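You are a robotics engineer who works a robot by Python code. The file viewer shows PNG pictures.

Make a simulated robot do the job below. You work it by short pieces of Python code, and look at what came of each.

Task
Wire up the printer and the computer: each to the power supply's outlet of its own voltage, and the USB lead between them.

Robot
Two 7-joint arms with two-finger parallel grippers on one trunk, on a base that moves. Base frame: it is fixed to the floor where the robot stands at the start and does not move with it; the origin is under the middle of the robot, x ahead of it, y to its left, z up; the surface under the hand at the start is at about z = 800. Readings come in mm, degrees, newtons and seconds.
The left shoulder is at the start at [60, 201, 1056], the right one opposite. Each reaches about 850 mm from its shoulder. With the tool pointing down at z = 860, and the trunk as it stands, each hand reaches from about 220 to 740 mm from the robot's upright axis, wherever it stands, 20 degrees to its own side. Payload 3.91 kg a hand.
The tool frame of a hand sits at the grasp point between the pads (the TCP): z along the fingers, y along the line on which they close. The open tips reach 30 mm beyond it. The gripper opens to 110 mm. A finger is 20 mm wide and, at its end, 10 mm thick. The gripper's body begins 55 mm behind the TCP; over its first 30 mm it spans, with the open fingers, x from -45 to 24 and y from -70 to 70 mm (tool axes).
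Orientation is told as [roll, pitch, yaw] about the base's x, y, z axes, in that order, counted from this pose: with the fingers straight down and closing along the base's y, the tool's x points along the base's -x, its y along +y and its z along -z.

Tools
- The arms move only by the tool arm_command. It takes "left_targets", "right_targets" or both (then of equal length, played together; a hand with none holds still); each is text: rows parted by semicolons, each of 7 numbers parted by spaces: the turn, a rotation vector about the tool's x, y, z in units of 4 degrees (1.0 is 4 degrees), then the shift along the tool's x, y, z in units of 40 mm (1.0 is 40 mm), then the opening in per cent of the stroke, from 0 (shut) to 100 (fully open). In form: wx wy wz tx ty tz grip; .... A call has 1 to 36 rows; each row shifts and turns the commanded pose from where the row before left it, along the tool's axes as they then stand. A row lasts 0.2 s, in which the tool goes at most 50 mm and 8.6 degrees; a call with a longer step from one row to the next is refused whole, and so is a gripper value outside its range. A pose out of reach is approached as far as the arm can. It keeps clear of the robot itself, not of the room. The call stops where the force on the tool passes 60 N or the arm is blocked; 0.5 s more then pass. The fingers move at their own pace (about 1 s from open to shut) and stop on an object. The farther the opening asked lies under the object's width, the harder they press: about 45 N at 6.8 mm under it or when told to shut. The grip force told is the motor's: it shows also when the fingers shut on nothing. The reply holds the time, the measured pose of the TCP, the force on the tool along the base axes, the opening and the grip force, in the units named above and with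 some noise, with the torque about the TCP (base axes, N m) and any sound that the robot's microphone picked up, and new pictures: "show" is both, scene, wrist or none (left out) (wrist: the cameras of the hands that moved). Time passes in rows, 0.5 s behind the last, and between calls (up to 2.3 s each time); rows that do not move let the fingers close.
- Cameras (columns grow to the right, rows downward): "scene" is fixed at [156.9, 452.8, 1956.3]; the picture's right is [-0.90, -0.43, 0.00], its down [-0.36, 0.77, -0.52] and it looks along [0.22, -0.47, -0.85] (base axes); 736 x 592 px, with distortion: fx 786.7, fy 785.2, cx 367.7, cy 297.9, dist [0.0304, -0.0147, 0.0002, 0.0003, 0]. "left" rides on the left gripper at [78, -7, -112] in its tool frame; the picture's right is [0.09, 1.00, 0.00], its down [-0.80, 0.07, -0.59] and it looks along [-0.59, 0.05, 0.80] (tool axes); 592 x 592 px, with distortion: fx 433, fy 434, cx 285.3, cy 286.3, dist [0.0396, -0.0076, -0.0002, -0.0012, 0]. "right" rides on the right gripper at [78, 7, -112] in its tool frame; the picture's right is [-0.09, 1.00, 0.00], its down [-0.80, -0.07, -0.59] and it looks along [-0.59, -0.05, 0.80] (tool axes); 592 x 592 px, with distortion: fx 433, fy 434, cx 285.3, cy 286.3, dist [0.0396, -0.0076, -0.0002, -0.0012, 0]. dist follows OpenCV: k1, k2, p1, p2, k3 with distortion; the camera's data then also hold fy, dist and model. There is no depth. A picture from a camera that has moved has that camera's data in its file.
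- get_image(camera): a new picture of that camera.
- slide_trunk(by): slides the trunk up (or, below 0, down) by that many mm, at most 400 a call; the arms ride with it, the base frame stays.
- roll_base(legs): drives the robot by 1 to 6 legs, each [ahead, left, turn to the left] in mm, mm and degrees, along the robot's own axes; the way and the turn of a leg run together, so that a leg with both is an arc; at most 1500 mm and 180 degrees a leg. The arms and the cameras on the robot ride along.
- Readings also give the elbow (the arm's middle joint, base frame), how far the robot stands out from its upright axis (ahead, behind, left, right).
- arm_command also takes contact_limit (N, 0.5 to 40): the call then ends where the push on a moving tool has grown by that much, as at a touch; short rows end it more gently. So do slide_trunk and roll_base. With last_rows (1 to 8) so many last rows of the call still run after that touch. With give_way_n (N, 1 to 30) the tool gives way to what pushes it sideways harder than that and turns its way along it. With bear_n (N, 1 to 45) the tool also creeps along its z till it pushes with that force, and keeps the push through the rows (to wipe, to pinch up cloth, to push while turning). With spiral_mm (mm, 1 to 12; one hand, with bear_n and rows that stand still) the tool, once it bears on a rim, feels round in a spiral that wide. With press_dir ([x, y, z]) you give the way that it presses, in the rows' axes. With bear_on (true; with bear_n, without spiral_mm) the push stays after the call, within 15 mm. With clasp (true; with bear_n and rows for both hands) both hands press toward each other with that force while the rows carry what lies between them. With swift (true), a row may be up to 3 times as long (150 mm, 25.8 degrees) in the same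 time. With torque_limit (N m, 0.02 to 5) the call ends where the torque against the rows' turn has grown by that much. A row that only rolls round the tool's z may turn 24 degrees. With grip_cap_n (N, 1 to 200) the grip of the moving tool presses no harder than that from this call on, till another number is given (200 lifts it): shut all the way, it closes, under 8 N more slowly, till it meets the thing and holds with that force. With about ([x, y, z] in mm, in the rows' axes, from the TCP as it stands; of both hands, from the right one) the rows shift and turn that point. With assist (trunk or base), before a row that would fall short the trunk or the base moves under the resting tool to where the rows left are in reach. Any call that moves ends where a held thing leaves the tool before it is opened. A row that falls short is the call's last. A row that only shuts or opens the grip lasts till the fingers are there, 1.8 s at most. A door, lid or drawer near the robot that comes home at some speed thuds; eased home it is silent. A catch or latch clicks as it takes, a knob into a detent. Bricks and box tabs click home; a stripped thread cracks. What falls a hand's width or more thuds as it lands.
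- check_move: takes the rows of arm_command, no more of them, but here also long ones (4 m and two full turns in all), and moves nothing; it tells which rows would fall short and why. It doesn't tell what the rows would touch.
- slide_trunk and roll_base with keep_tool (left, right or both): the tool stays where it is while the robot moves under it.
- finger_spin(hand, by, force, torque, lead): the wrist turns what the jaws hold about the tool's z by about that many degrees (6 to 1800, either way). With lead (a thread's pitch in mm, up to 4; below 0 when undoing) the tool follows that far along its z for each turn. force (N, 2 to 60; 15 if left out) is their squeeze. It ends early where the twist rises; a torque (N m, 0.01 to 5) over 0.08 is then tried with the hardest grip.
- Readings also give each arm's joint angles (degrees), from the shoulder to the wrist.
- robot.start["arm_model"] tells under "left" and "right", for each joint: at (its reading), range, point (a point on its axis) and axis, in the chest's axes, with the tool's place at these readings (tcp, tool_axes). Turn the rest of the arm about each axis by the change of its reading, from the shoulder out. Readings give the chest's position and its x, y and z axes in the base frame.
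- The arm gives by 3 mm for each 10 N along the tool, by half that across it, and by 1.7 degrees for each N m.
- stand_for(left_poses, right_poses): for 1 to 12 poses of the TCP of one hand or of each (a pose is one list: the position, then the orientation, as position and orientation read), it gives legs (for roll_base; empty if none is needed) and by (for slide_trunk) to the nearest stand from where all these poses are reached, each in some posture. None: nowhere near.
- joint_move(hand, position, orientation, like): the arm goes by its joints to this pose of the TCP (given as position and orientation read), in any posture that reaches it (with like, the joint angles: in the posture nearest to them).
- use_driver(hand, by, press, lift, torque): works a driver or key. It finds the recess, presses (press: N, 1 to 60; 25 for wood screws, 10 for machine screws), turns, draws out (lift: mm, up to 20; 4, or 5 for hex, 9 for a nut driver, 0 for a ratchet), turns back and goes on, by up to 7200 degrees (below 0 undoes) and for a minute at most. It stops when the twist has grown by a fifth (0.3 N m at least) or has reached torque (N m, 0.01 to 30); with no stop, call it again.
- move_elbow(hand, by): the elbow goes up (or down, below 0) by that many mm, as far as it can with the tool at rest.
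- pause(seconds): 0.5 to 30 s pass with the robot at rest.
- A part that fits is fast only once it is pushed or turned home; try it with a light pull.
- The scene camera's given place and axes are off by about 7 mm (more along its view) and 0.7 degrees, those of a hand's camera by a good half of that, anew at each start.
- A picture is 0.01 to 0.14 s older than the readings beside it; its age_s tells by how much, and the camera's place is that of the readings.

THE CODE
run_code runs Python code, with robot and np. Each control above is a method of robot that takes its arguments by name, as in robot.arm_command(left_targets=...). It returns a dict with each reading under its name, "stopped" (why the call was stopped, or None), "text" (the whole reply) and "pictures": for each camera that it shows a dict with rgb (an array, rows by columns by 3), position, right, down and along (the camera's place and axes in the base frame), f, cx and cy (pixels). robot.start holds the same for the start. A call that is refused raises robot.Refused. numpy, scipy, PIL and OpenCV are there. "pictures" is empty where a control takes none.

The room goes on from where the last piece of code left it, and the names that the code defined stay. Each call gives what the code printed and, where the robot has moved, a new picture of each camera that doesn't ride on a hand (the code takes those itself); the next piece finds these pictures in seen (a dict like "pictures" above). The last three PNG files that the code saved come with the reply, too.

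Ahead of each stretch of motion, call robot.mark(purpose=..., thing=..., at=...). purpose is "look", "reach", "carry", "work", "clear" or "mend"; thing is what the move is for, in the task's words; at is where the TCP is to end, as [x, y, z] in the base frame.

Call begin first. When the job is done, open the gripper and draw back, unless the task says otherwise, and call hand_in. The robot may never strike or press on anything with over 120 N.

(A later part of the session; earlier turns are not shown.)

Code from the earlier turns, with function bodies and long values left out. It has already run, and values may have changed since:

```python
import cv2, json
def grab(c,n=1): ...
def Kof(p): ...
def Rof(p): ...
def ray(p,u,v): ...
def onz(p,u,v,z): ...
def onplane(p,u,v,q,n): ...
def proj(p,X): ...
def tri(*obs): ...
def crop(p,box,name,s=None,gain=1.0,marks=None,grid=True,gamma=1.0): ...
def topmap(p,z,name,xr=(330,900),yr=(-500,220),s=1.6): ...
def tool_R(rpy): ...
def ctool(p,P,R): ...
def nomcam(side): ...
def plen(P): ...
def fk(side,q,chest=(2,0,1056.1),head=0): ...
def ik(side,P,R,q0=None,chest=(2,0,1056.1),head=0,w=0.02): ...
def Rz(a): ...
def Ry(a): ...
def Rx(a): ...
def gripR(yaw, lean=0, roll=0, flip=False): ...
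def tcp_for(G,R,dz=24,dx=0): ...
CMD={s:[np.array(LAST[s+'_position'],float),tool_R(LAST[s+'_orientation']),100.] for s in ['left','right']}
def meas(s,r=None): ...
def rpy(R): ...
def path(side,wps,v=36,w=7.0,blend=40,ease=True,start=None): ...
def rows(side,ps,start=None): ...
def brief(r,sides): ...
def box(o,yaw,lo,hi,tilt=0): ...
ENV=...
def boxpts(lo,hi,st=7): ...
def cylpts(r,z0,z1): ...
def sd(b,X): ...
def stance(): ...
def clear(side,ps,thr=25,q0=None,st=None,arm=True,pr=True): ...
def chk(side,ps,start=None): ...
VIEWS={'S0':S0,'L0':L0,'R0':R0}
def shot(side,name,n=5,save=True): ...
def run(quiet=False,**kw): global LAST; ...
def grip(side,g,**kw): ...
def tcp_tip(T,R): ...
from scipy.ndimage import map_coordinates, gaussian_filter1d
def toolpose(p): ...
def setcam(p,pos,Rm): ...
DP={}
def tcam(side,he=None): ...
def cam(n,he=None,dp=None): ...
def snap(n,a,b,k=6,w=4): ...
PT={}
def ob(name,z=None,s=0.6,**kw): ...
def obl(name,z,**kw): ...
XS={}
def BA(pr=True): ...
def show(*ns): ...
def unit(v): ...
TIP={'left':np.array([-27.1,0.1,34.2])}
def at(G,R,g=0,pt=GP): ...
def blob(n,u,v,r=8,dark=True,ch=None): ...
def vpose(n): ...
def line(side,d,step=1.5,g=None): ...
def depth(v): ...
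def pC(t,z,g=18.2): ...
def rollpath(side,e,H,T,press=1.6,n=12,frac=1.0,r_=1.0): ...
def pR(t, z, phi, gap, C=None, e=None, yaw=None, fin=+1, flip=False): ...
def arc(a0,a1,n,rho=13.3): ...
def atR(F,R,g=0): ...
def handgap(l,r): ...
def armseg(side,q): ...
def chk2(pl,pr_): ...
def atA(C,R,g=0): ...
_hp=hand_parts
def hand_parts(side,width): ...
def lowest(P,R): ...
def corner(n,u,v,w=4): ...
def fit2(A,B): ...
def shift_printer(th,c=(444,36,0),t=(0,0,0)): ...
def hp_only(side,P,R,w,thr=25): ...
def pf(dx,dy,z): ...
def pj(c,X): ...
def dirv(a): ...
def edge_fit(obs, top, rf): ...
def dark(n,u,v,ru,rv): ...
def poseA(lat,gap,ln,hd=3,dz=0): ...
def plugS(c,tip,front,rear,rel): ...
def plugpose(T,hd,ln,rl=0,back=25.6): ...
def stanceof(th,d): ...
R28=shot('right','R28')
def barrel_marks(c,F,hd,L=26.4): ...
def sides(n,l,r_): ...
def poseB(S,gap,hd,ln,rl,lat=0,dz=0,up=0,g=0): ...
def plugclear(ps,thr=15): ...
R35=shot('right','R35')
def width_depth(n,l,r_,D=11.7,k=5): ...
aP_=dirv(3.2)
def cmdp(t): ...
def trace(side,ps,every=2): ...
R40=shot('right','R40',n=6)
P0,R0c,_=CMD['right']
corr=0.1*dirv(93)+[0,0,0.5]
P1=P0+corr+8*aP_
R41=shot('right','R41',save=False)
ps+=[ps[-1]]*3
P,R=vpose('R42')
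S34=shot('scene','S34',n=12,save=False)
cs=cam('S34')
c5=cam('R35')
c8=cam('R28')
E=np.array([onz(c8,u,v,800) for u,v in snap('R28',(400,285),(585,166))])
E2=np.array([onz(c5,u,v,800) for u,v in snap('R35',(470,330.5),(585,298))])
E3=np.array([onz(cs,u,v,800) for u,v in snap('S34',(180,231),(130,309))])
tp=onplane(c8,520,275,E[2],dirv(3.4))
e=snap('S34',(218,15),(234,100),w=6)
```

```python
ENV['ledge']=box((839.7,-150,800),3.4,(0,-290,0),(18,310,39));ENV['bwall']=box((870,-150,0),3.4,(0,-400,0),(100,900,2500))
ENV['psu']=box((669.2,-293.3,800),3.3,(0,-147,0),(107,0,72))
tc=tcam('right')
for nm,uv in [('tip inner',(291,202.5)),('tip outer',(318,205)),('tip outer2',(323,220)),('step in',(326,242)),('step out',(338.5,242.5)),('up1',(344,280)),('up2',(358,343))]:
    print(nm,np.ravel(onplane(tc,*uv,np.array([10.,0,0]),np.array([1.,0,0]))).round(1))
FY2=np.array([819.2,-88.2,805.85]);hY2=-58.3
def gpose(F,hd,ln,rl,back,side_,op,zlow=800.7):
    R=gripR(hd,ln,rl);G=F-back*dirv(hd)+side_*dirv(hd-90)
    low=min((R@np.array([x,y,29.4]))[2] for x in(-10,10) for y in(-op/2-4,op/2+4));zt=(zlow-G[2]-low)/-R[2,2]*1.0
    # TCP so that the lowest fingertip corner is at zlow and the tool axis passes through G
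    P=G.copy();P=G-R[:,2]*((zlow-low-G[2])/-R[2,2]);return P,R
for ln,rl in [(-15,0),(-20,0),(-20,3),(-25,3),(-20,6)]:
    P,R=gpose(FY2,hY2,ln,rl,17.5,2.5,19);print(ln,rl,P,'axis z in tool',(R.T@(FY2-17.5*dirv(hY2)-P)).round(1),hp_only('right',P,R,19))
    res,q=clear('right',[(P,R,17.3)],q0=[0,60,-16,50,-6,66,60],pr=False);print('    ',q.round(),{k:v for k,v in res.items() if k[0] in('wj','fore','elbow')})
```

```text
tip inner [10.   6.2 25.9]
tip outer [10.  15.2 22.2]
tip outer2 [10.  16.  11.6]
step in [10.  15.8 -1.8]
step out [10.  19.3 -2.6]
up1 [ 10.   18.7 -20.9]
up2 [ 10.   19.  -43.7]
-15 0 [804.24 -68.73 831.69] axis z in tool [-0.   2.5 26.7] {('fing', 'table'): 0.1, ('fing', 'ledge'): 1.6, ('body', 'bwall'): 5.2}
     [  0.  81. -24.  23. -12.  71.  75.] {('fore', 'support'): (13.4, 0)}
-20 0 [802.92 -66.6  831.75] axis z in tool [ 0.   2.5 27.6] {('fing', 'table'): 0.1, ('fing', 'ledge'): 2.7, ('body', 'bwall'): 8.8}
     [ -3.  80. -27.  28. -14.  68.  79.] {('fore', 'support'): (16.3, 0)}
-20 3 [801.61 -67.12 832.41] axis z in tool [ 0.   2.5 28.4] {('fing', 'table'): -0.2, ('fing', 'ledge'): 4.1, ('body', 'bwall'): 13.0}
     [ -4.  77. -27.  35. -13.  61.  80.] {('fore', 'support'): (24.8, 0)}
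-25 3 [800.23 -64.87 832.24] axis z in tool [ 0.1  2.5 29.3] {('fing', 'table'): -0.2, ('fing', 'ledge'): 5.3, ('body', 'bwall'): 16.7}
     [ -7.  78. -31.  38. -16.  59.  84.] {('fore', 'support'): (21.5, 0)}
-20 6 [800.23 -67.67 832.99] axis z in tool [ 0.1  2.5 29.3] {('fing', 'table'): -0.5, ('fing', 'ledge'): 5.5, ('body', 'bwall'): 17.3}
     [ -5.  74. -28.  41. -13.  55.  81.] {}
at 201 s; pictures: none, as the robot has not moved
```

```python
def hand_parts(side,width):
    d=_hp(side,width);h=width/2;d['body']=boxpts((-26,-57,-112),(26,57,-53))
    d['fing']=np.vstack([boxpts((-10,h,-2),(10,h+10.5,29.4),4),boxpts((-10,-h-10.5,-2),(10,-h,29.4),4),boxpts((-10.5,h,-55),(10.5,h+15,0),5),boxpts((-10.5,-h-15,-55),(10.5,-h,0),5)]);return d
Pg,RY2=gpose(FY2,hY2,-19,4,17.2,2.5,19,800.4);print(Pg,hp_only('right',Pg,RY2,19))
P0,R0c,_=CMD['right'];Pa=P0+0.4*aP_
p1=path('right',[(Pa-62*R0c[:,2],R0c,24)],start=(Pa,R0c,24),v=28,blend=14)
wp=[(np.array([712,-300,962.]),gripR(-6,-3,7),22),(np.array([765,-150,950.]),gripR(-38,-12,4),19),(Pg-85*RY2[:,2],RY2,17.3),(Pg-45*RY2[:,2],RY2,17.3)]
p2=path('right',wp,start=p1[-1],v=32,w=7,blend=26)
full=[(Pa,R0c,0),(Pa,R0c,24)]+p1+p2+[(Pg-22*RY2[:,2],RY2,17.3),(Pg,RY2,17.3)]
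clear('right',full,thr=30);chk('right',full);trace('right',full,3)
```

```text
[801.66 -68.08 832.32] {('fing', 'table'): -0.1, ('fing', 'ledge'): 5.0, ('body', 'bwall'): 13.4}
20 rows; clear: {('fing', 'psu'): (2.1, 0), ('fing', 'comp'): (24.4, 1), ('body', 'bwall'): (13.4, 19), ('fing', 'ledge'): (5.0, 19), ('fing', 'table'): (-0.1, 19), ('fore', 'support'): (21.4, 19)} 
  q_end [ -9.  79. -46.  36.   9.  59.  72.] ikerr 0.0
check: every row is in reach
0 [ 658. -325.  865.] [ 24.  47. -23.  66.  10.  63. -29.] [ 425. -267. 1238.]
3 [ 660. -333.  908.] [ 23.  44. -23.  63.   9.  69. -28.] [ 413. -268. 1254.]
6 [ 696. -311.  951.] [ 18.  43. -25.  58.   9.  70. -18.] [ 412. -249. 1263.]
9 [ 736. -232.  957.] [  5.  46. -31.  60.   8.  62.   9.] [ 419. -192. 1269.]
12 [ 766. -144.  948.] [ -8.  55. -40.  56.   8.  59.  40.] [ 429. -116. 1250.]
15 [781. -57. 916.] [-16.  69. -47.  45.   8.  63.  69.] [ 436.  -41. 1197.]
18 [797. -63. 853.] [-11.  77. -47.  39.   9.  60.  72.] [ 457.  -43. 1149.]
19 [802. -68. 832.] [ -9.  79. -46.  36.   9.  59.  72.] [ 463.  -47. 1132.]
at 201 s; pictures: scene
```

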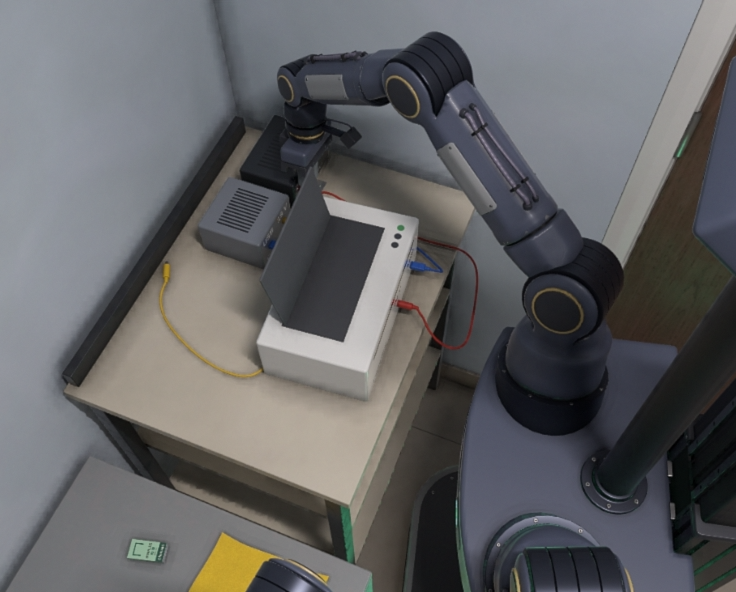

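```python
robot.mark(purpose='clear',thing='red power lead (plug seated in the 24 V outlet)',at=p1[-1][0].tolist())
r=run(right=[(Pa,R0c,0),(Pa,R0c,24)]+p1)
R43=shot('right','R43')
robot.mark(purpose='reach',thing='yellow power lead: plug for the power supply',at=Pg.tolist())
r=run(right=p2)
R44=shot('right','R44',n=6);P,R=vpose('R44');print(P-CMD['right'][0],rpy(R))
c=cam('R44');crop(R44,(215,115,375,255),'a.png',marks=barrel_marks(c,FY2,hY2),gamma=0.8)
```

```text
t 202.5 stopped: None
right P [660.3, -333.3, 926.2] rpy [9.9, 1.6, 3.3] F [0.5, 0.0, 0.1] T [0.01, 0.04, -0.02] w 26.2 gf 0.0 
  q [22.4, 41.5, -23.2, 63.8, 8.4, 70.0, -27.7] elbow [403.2, -266.6, 1266.0] cmd [ 661.21 -335.68  926.04] [10.01  2.36  3.62]
  > right joints allow a turn about the tool's z of: [220.0, -160.0]
t 205.7 stopped: None
right P [792.1, -55.1, 877.3] rpy [4.6, -19.6, -60.2] F [0.2, -0.1, -0.2] T [0.0, -0.01, -0.04] w 18.3 gf 0.0 
  q [-13.0, 74.0, -45.8, 41.3, 6.5, 60.6, 73.7] elbow [448.3, -40.6, 1166.9] cmd [791.44 -57.17 874.76] [  4.23 -18.95 -59.68]
  > right joints allow a turn about the tool's z of: [110.0, -260.0]
[-0.17  1.21  1.37] [  4.4  -19.37 -59.94]
at 206 s; pictures: scene, R43.png, R44.png, a.png
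```

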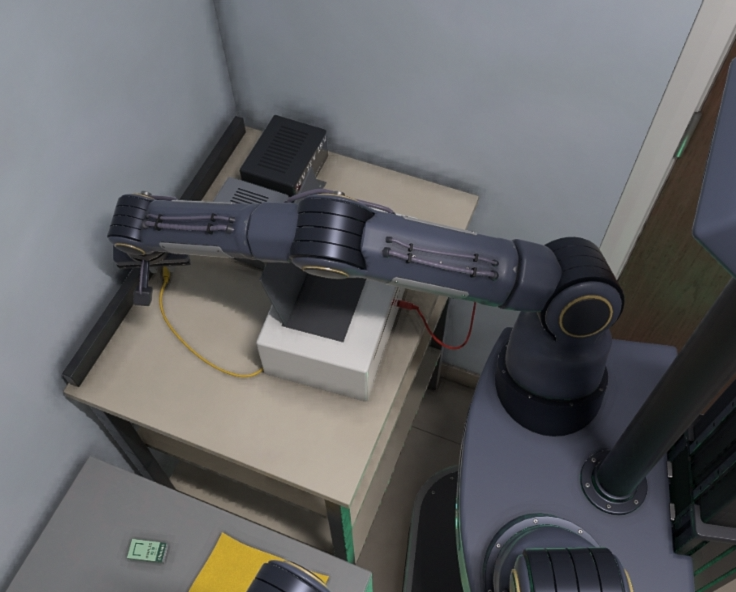

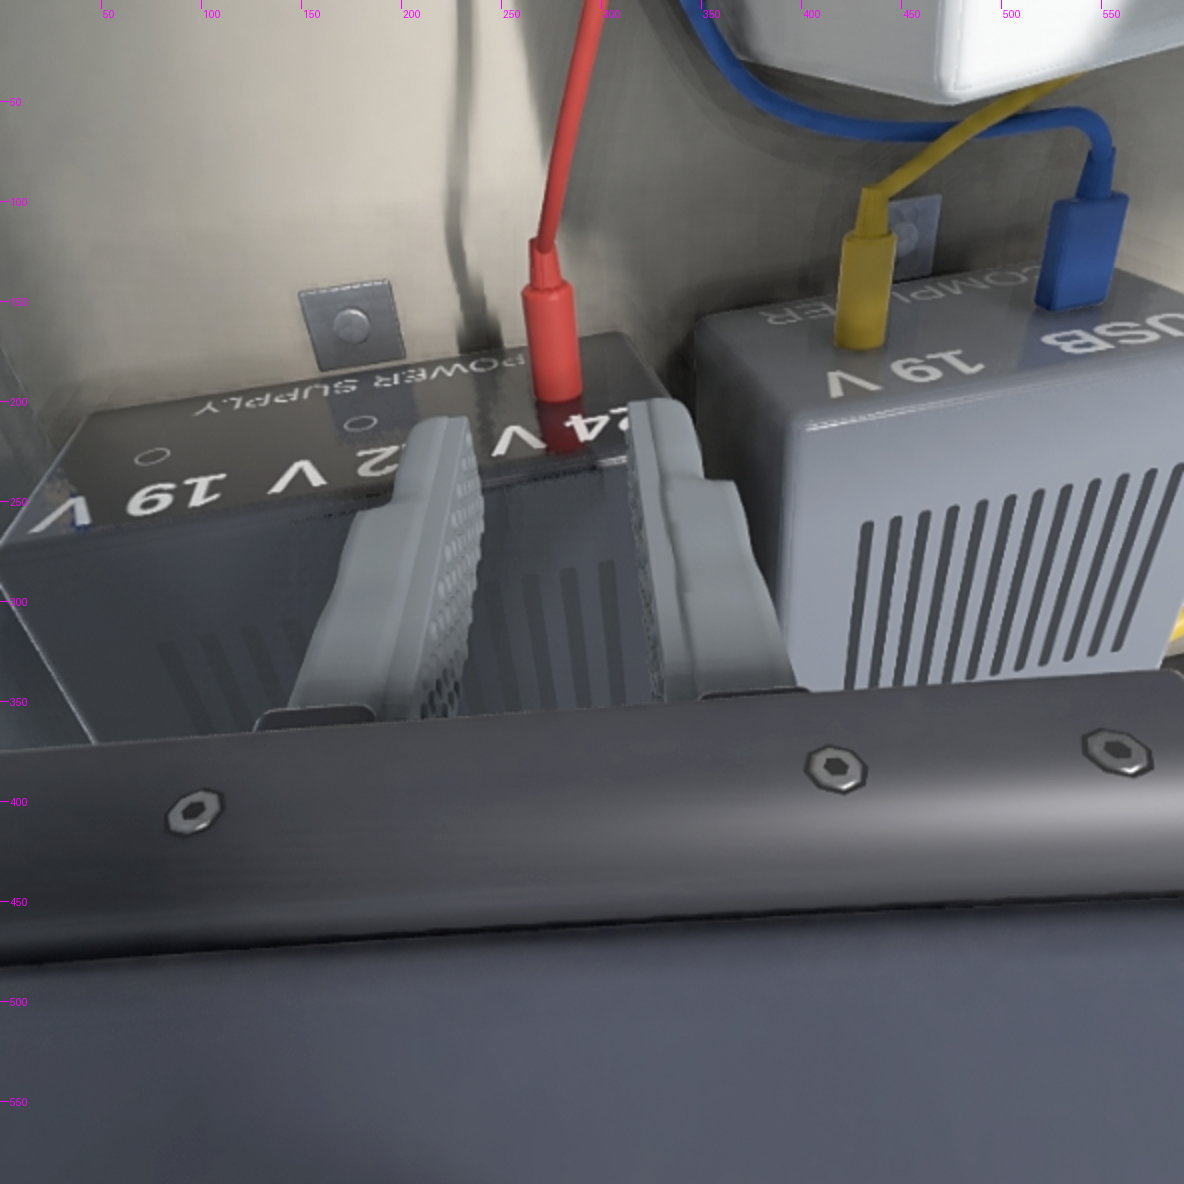

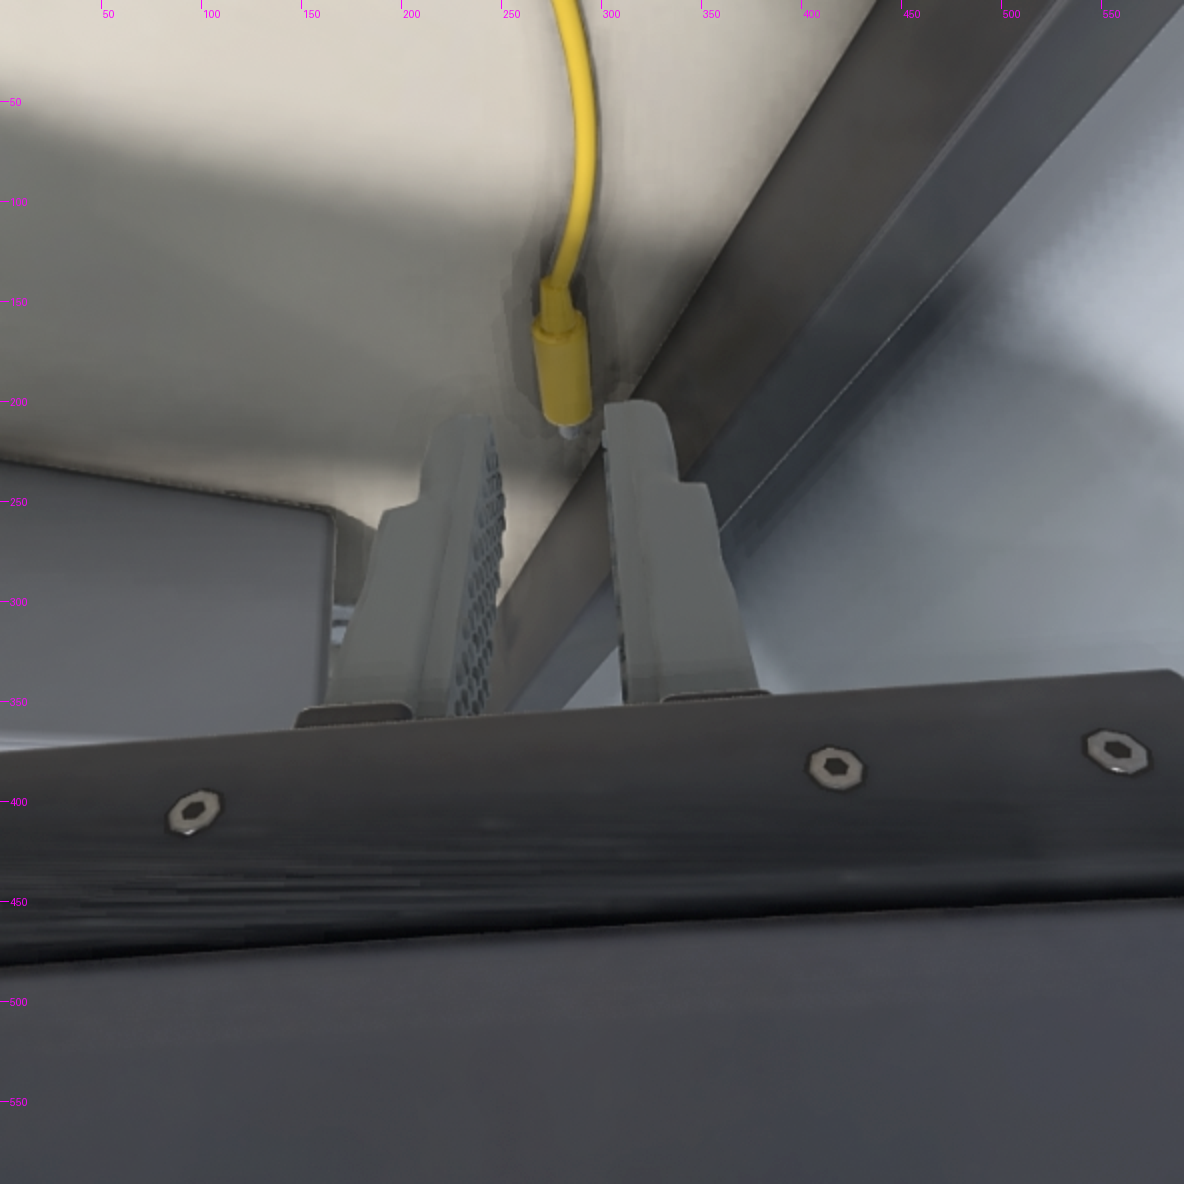

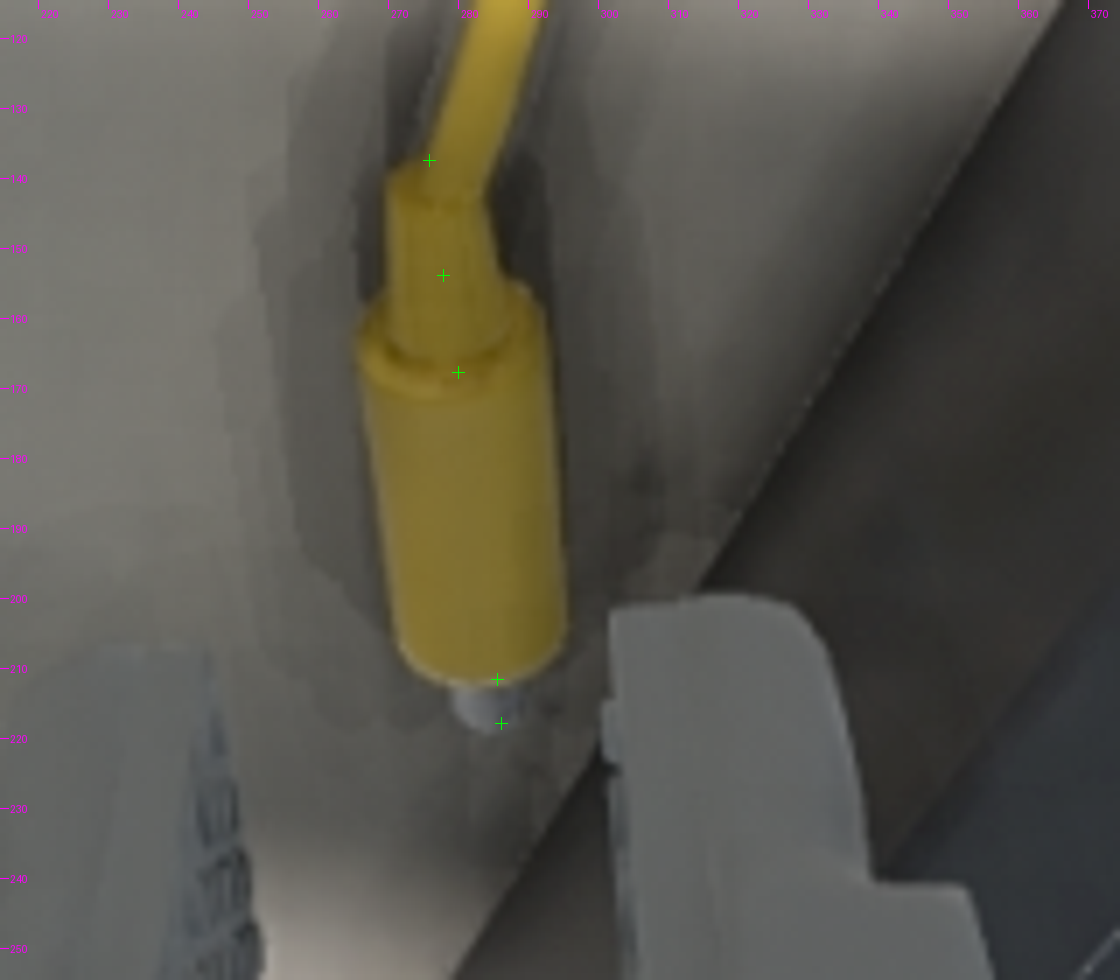

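```python
c=cam('R44');M=sides('R44',((266.5,172),(271,203)),((293.7,170),(295.5,201)));print(onz(c,283.3,212.3,811.7),onz(c,278.5,169.5,811.7))
E=np.array([onz(c,u,v,800) for u,v in snap('R44',(425,20),(320,190))]);print('ledge',E[[0,-1]])
offR=np.array([0.0,1.2,1.6])
FY2=np.array([819.0,-88.8,805.85])
Pg,RY2=gpose(FY2,hY2,-18.7,3.8,17.2,1.8,18.3,800.5);print(Pg,hp_only('right',Pg,RY2,18.3))
RY2c=Rz(0.25)@RY2
ps=path('right',[(Pg-offR-20*RY2[:,2],RY2c,17.3),(Pg-offR,RY2c,17.3)],v=6,blend=4)
r=run(right=ps+[ps[-1]],contact_limit=5)
R45=shot('right','R45',n=6,save=False);P,R=vpose('R45');print(P,P-CMD['right'][0],rpy(R));crop(R45,(205,140,365,320),'a.png',gamma=0.7)
```

```text
axis [[808.8, -71.6, 805.9], [811.9, -76.7, 805.9], [815.0, -82.2, 805.9], [818.5, -87.9, 805.9]] head -59.2 w 11.9
[818.39 -88.99 811.7 ] [805.13 -66.82 811.7 ]
ledge [[830.16   1.45 800.  ]
 [834.93 -79.32 800.  ]]
[802.21 -68.39 832.36] {('fing', 'table'): 0.1, ('fing', 'ledge'): 4.9, ('body', 'bwall'): 12.6}
t 208.1 stopped: None
right P [801.5, -68.0, 833.8] rpy [4.5, -19.1, -60.0] F [0.7, 1.4, -0.1] T [0.0, 0.01, -0.02] w 18.3 gf 0.1 
  q [-8.5, 78.6, -44.6, 37.0, 7.1, 58.7, 73.3] elbow [462.6, -51.5, 1134.5] cmd [802.21 -69.59 830.76] [  4.01 -18.66 -59.34]
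  > right joints allow a turn about the tool's z of: [110.0, -260.0]
[801.6  -68.89 832.25] [-0.61  0.69  1.49] [  4.26 -18.95 -59.75]
at 208 s; pictures: scene, a.png
```

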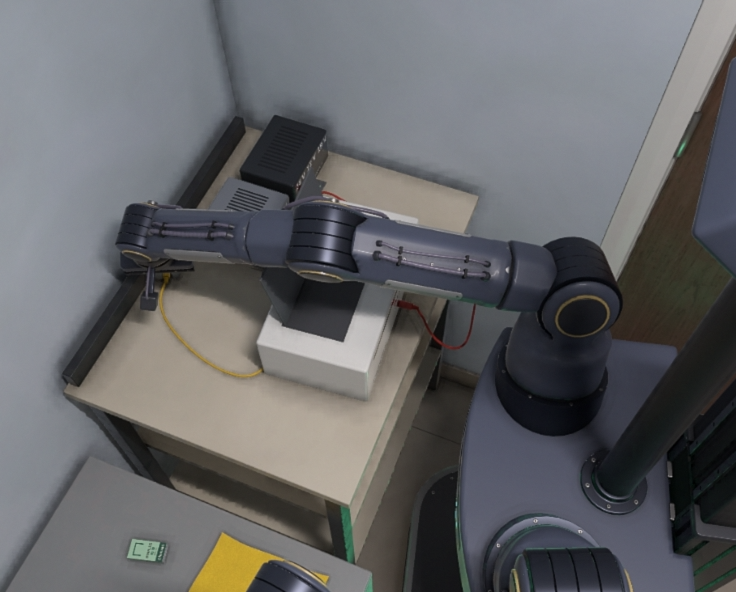

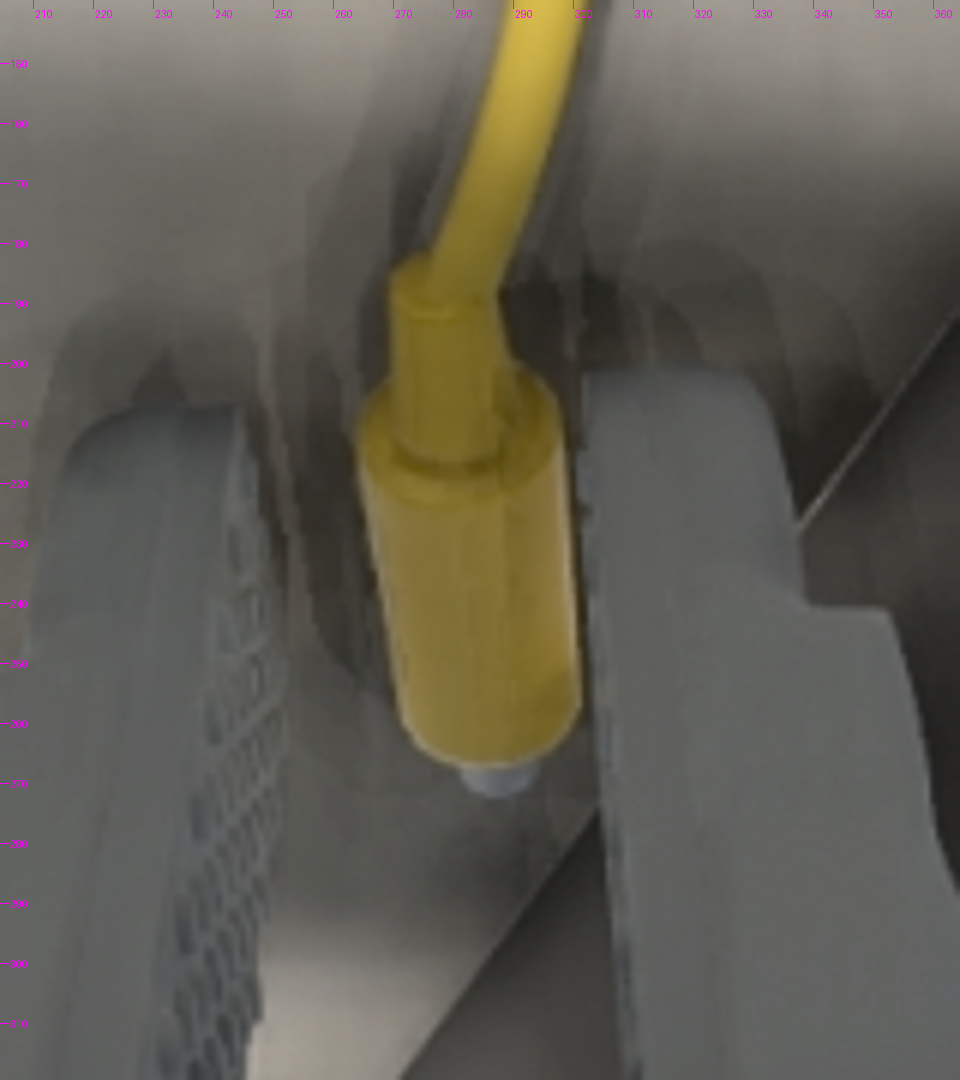

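```python
P0,R0c,_=CMD['right'];P1=P0+[0,0,-0.8]
r=run(right=[(P1,R0c,17.3),(P1,R0c,0)])
R46=shot('right','R46',n=6,save=False);P,R=vpose('R46');print(P,rpy(R));crop(R46,(205,140,365,320),'a.png',gamma=0.7)
```

```text
t 209.0 stopped: None
right P [803.8, -68.3, 831.9] rpy [4.5, -19.1, -60.0] F [0.1, -0.1, 0.1] T [-0.04, -0.01, 0.0] w 10.3 gf 45.0 
  q [-8.3, 78.8, -44.6, 36.7, 7.1, 58.9, 73.3] elbow [463.9, -50.7, 1133.6] cmd [802.21 -69.59 829.96] [  4.01 -18.66 -59.34]
  > right joints allow a turn about the tool's z of: [110.0, -260.0]
[802.62 -69.41 831.28] [  4.24 -18.93 -59.78]
at 209 s; pictures: scene, a.png
```

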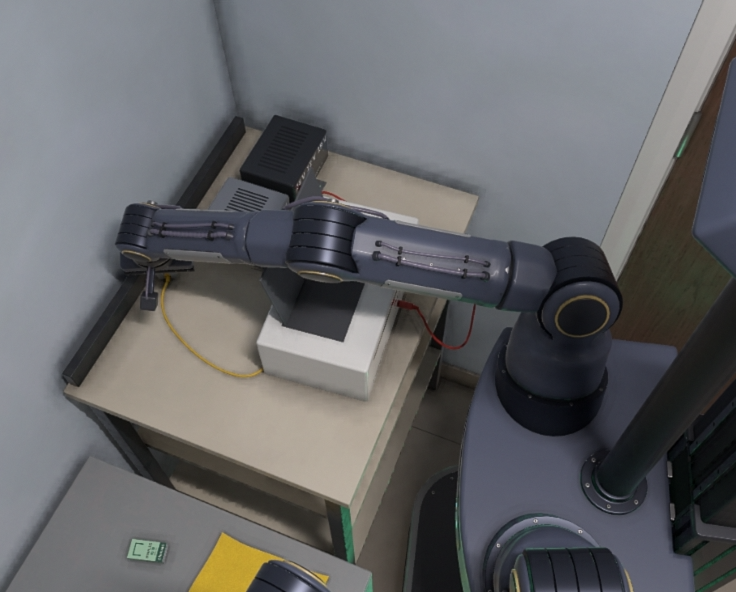

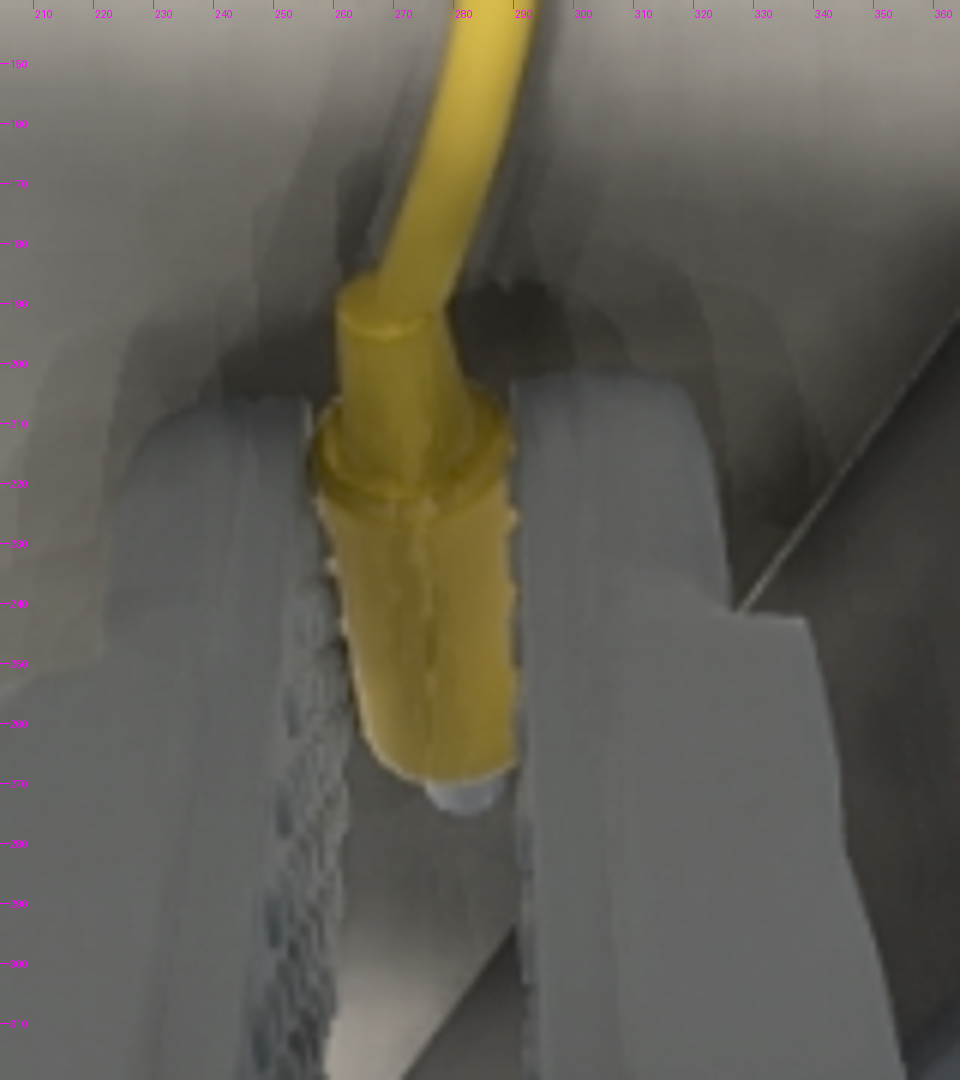

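```python
c=cam('R46');P,R=vpose('R46');tipc=onz(c,282,268.4,805.85);rr_=onz(c,272.6,215.5,805.85);d=tipc-rr_;print(np.linalg.norm(d),np.degrees(np.arctan2(d[1],d[0])))
AXT=R.T@dirv(-58.6);AXT[1]=0;AXT=unit(AXT);TIP['right']=R.T@(tipc-P)+2.75*AXT;print(TIP['right'],AXT,'lean',np.degrees(np.arcsin(AXT[2])))
for n,uv in [('R40',(36.6,361.2)),('R43',(76.5,228.3))]: print(n,onz(cam(n),*uv,840.3))
SP19=np.array([676.4,-414.9,840.3]);LN2=-18.9
offR=np.array([-0.5,1.0,0.4]);P0,R0c,_=CMD['right']
wp=[(P0-52*R0c[:,2],R0c,0),(np.array([772,-105,938.]),gripR(-52,-16,2),0),(np.array([742,-265,942.]),gripR(-36,-16,0),0),(np.array([680,-378,938.]),gripR(-12,-18,-13),0),cmdp(poseB(SP19,40,3.3,LN2,-18,lat=5,dz=36)),cmdp(poseB(SP19,24,3.3,LN2,-18,dz=4)),cmdp(poseB(SP19,13,3.3,LN2,-18))]
ps=path('right',wp,v=26,w=6,blend=22);clear('right',[(p,r_,10.6) for p,r_,g in ps]);plugclear(ps,25);chk('right',ps);trace('right',ps,3)
print('seated',hp_only('right',*poseB(SP19,-10.5,3.3,LN2,-18)[:2],26))
```

```text
30.804924812003424 -57.617416486070496
[-25.36  -0.08  35.67] [-0.95  0.    0.33] lean 18.967845948577157
R40 [ 675.81 -414.45  840.3 ]
R43 [ 676.64 -414.86  840.3 ]
23 rows; clear: {('fing', 'table'): (11.7, 0), ('fing', 'ledge'): (10.9, 0), ('body', 'bwall'): (15.8, 0), ('cam', 'support'): (2.6, 13), ('fing', 'psu'): (24.9, 18), ('body', 'rwall'): (22.5, 22)} 
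  q_end [ 20.  36. -30.  94. -14.  15. -18.] ikerr 0.0
plug {'ledge': (14.6, 0), 'psu': (9.6, 22)}
check: every row is in reach
0 [799. -66. 844.] [ -9.  78. -44.  38.   7.  60.  72.] [ 461.  -48. 1143.]
3 [781. -81. 908.] [-13.  68. -44.  46.   6.  61.  66.] [ 442.  -58. 1201.]
6 [ 765. -141.  939.] [-11.  58. -43.  55.   4.  59.  52.] [ 430.  -94. 1242.]
9 [ 751. -216.  941.] [ -5.  52. -40.  62.   3.  53.  38.] [ 424. -138. 1262.]
12 [ 729. -288.  941.] [  2.  46. -38.  68.   0.  48.  22.] [ 413. -180. 1277.]
15 [ 693. -355.  939.] [  6.  39. -37.  77.  -7.  40.   4.] [ 393. -211. 1295.]
18 [ 637. -394.  918.] [ 11.  32. -35.  91. -13.  26. -10.] [ 365. -239. 1313.]
21 [ 616. -411.  872.] [ 19.  34. -31.  97. -15.  14. -18.] [ 374. -261. 1298.]
22 [ 628. -411.  864.] [ 20.  36. -30.  94. -14.  15. -18.] [ 383. -261. 1289.]
seated {('fing', 'psu'): 5.9, ('body', 'rwall'): 23.5}
at 209 s; pictures: scene
```

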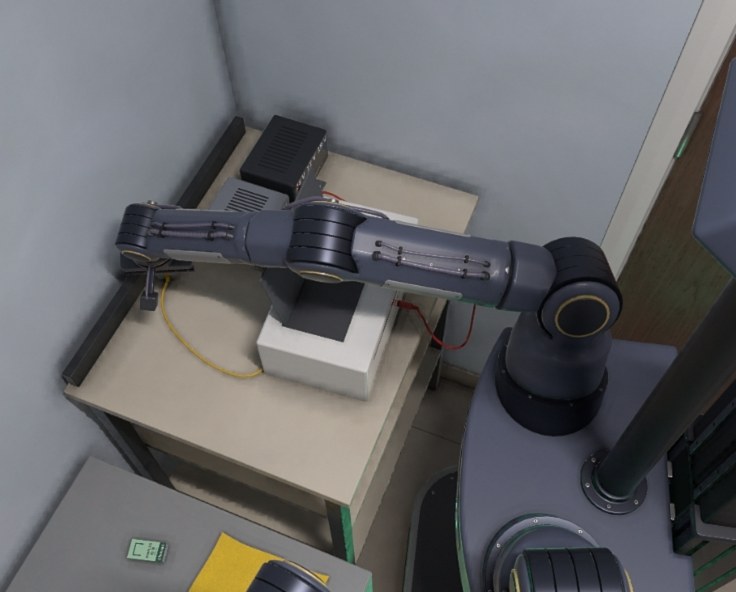

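```python
wp=[(P0-52*R0c[:,2],R0c,0),(np.array([770,-105,938.]),gripR(-52,-12,2),0),(np.array([748,-290,944.]),gripR(-30,-4,0),0),(np.array([690,-384,940.]),gripR(-10,-11,-12),0),cmdp(poseB(SP19,38,3.3,LN2,-18,lat=5,dz=40)),cmdp(poseB(SP19,22,3.3,LN2,-18,dz=6)),cmdp(poseB(SP19,12,3.3,LN2,-18))]
ps=path('right',wp,v=25,w=6,blend=22);res,_=clear('right',[(p,r_,10.6) for p,r_,g in ps],thr=35);plugclear(ps,25)
if min(v[0] for k,v in res.items() if k[1] in('support','printer','rwall','comp'))>18:
    robot.mark(purpose='carry',thing='yellow power lead: plug to the power supply 19 V outlet',at=ps[-1][0].tolist())
    r=run(right=ps+[ps[-1]])
    R47=shot('right','R47',n=6);P,R=vpose('R47');print(P-CMD['right'][0],rpy(R),'tip',P+R@TIP['right'])
    c=cam('R47');crop(R47,(235,240,325,345),'a.png',gamma=0.6,marks=[pj(c,SP19)])
```

```text
24 rows; clear: {('fing', 'table'): (11.2, 0), ('fing', 'ledge'): (10.8, 0), ('body', 'bwall'): (15.6, 0), ('fore', 'support'): (31.4, 0), ('fing', 'comp'): (31.3, 6), ('fing', 'psu'): (24.9, 18), ('body', 'rwall'): (22.5, 23)} 
  q_end [ 19.  37. -31.  94. -11.  15. -21.] ikerr 0.0
plug {'ledge': (14.5, 0), 'psu': (8.6, 23)}
t 214.5 stopped: None
right P [627.1, -407.8, 864.6] rpy [-19.1, -18.8, 8.9] F [-0.2, 0.2, 0.3] T [0.0, 0.0, 0.0] w 10.3 gf 45.1 
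  q [17.6, 36.7, -32.6, 95.5, -10.3, 12.7, -19.9] elbow [384.5, -256.6, 1289.0] cmd [ 628.97 -410.68  864.16] [-18.95 -17.94   9.34]
  > right joints allow a turn about the tool's z of: [260.0, -200.0]
[-1.71  1.34  0.2 ] [-19.11 -18.49   9.11] tip [ 663.42 -415.46  840.47]
at 214 s; pictures: scene, R47.png, a.png
```

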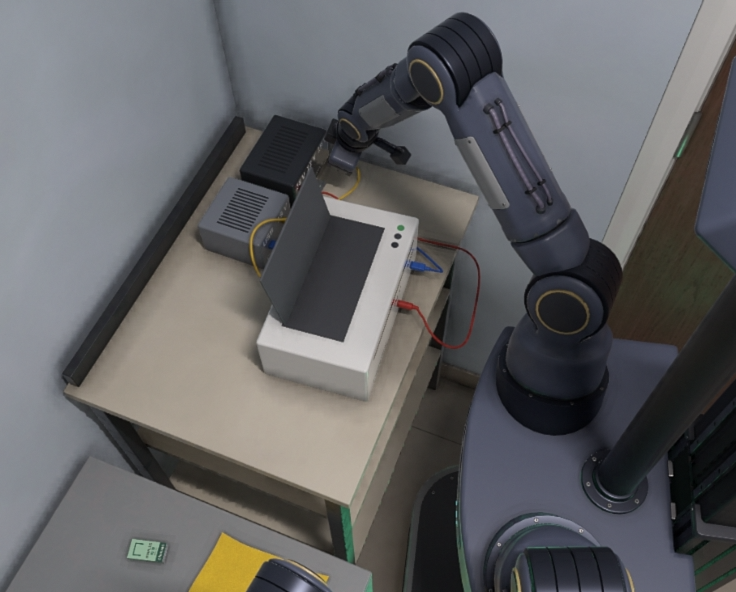

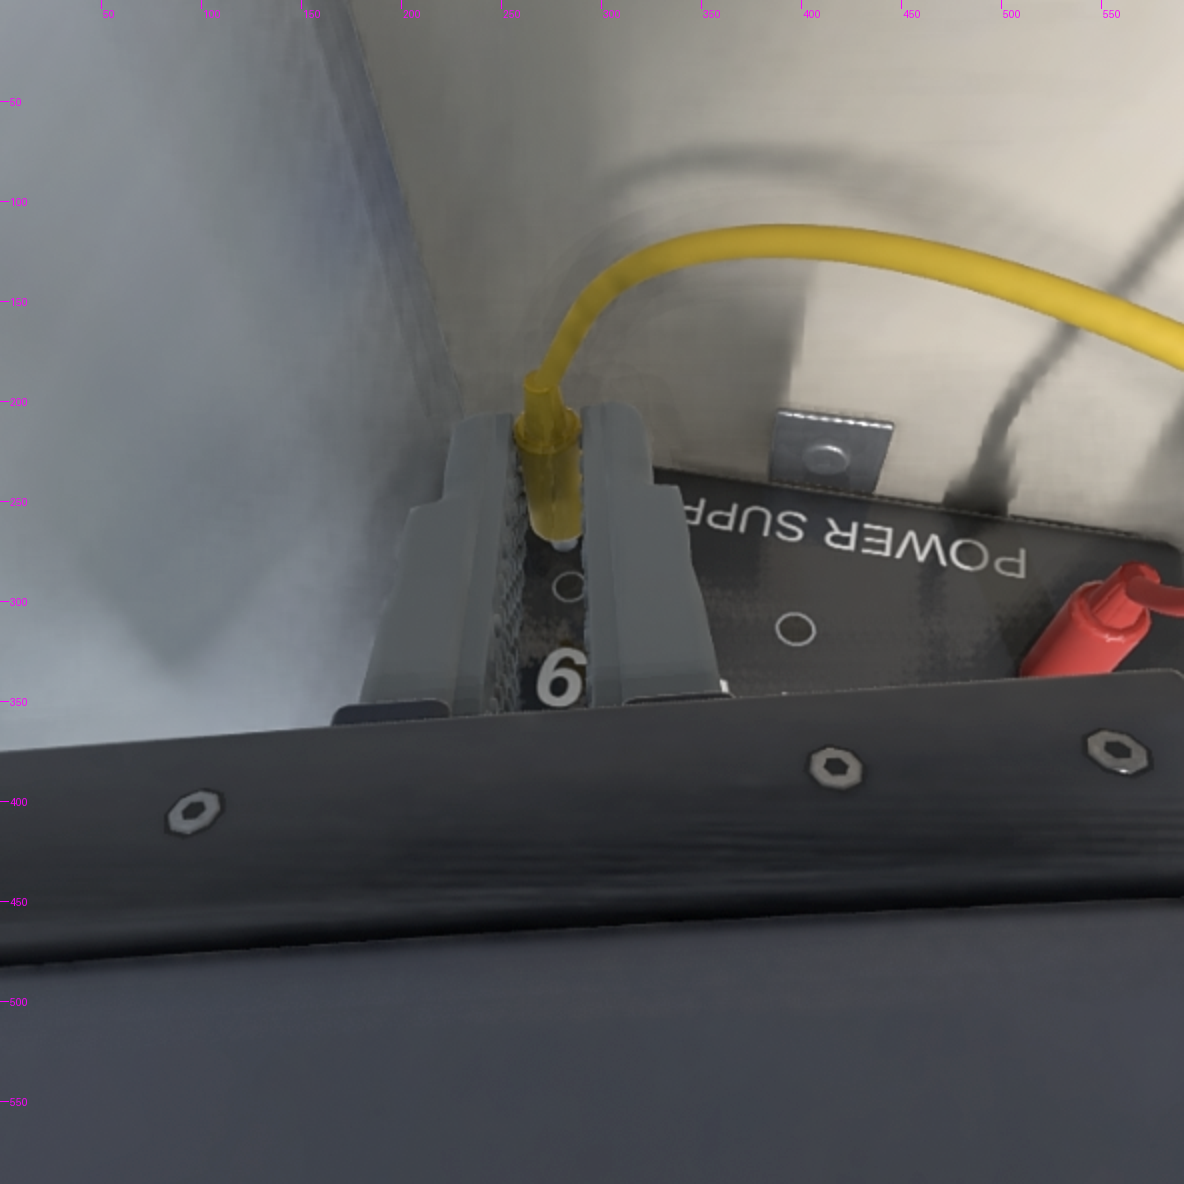

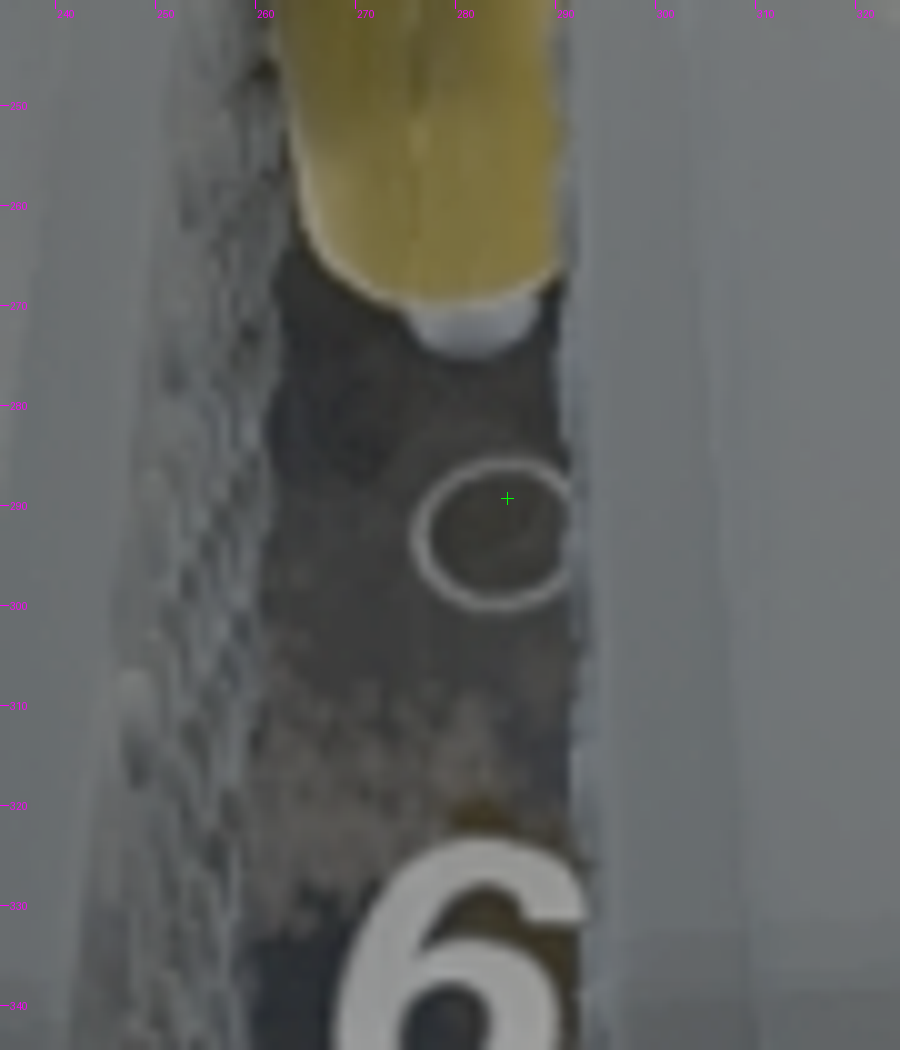

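```python
def ring(n,u,v,ru,rv,mask=None):
    g=VIEWS[n]['rgb'].astype(float).mean(2);pts=[]
    for a in np.radians(np.arange(0,360,10)):
        t=np.arange(0.55,1.5,.02);U=u+t*ru*np.cos(a);V=v+t*rv*np.sin(a)
        if mask and mask(U[25],V[25]): continue
        w=gaussian_filter1d(map_coordinates(g,[V,U],order=1),2);k=w.argmax()
        if 0<k<len(t)-1: pts.append((U[k],V[k]))
    (cu,cv),ax,_=cv2.fitEllipse(np.array(pts,np.float32));print(n,round(cu,2),round(cv,2),np.round(ax,1),len(pts));return (cu,cv,0.4)
ob('o19',z=(840.3,0.4),R40=ring('R40',36.6,361.2,10.5,7),R43=ring('R43',76.5,228.3,8.5,4),R47=ring('R47',284.5,292.9,8.3,7.2,lambda u,v:u>289.5))
ob('o12',z=(840.3,0.4),R40=ring('R40',165.3,335.9,9.5,6.3),R43=ring('R43',180,211.5,8,4),R47=ring('R47',397.5,314,9.3,7.8),R30=(12,298.3,.6))
ob('o24',z=(840.3,0.4),R30=(123.2,273.3,.4),R31=(83.8,347.3,.5),R39=(484,329.3,.4),R40=(285.3,312.3,.5),R35=(116.5,232,.4))
ob('brA',R47=(388,203.8,.6),R40=(130.3,245.8,.6),R43=(149,145.3,.6));ob('brB',R47=(446.3,211.3,.6),R40=(183.5,237,.6),R43=(194,139.3,.6))
crop(R47,(375,190,460,255),'a.png',marks=[(388,203.8),(446.3,211.3)],gamma=.7);crop(R40,(120,225,205,290),'b.png',marks=[(130.3,245.8),(183.5,237)],gamma=.7);crop(R43,(135,125,220,190),'c.png',marks=[(149,145.3),(194,139.3)],gamma=.7)
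BA();show('o19','o12','o24','brA','brB');print(DP['R47'],DP['R40'],DP['R43'])
c=cam('R47');P,R=vpose('R47');T=P+R@TIP['right'];S=onplane(c,*PT['o19']['R47'][:2],XS['o19'],aP_)
print('tip',T,'on face',T+aP_*((S-T)@aP_),'socket',S,'axis',R@AXT)
```

```text
R40 36.54 361.16 [10.7 22.6] 36
R43 75.72 227.9 [ 6.2 17.1] 29
R47 284.72 292.94 [14.  16.5] 25
R40 165.31 335.89 [11.2 19.4] 36
R43 179.83 211.24 [ 6.1 15.2] 36
R47 397.3 314.19 [15.1 18.4] 36
left [2.72, 5.15, 3.71, 0.08, -0.43, 0.19] +- [0.35, 0.41, 0.59, 0.11, 0.11, 0.1]
right [-2.16, 2.06, 2.08, -0.43, -0.29, 0.1] +- [0.41, 0.47, 0.47, 0.12, 0.11, 0.09]
scene [3.87, 5.31, -1.79, 0.1, -0.48, -0.11] +- [3.64, 3.31, 2.66, 0.15, 0.16, 0.1]
tip dz,dx [-3.08  0.55] cost 70.1 n 284
big res {('prn_bBL', 'L0'): [0.5, 1.5], ('prn_bBL', 'L1'): [0.6, -3.6], ('prn_bBL', 'L6'): [1.6, -0.0], ('prn_bFR', 'R1'): [-2.4, 0.8], ('prn_bFR', 'L12'): [1.4, -2.0], ('supBL', 'L4'): [2.0, -4.9], ('ft', 'right4'): [-1.5, -0.0]}
o19 [ 676.49 -414.83  840.35] +- [0.54 0.44 0.33]
o12 [ 673.55 -366.94  840.46] +- [0.49 0.35 0.32]
o24 [ 670.77 -319.1   840.32] +- [0.48 0.33 0.37]
brA [ 652.86 -379.68  801.17] +- [0.61 0.41 0.77]
brB [ 651.6  -356.57  801.21] +- [0.6  0.37 0.76]
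[-0.47 -0.11 -1.23 -0.    0.02 -0.  ] [ 0.4  -0.24  0.44 -0.01 -0.   -0.  ] [ 0.12  0.25 -0.01  0.   -0.01  0.01]
tip [ 662.94 -415.57  839.23] on face [ 676.49 -414.81  839.23] socket [ 676.49 -414.83  840.37] axis [1.   0.05 0.01]
at 214 s; pictures: a.png, b.png, c.png
```

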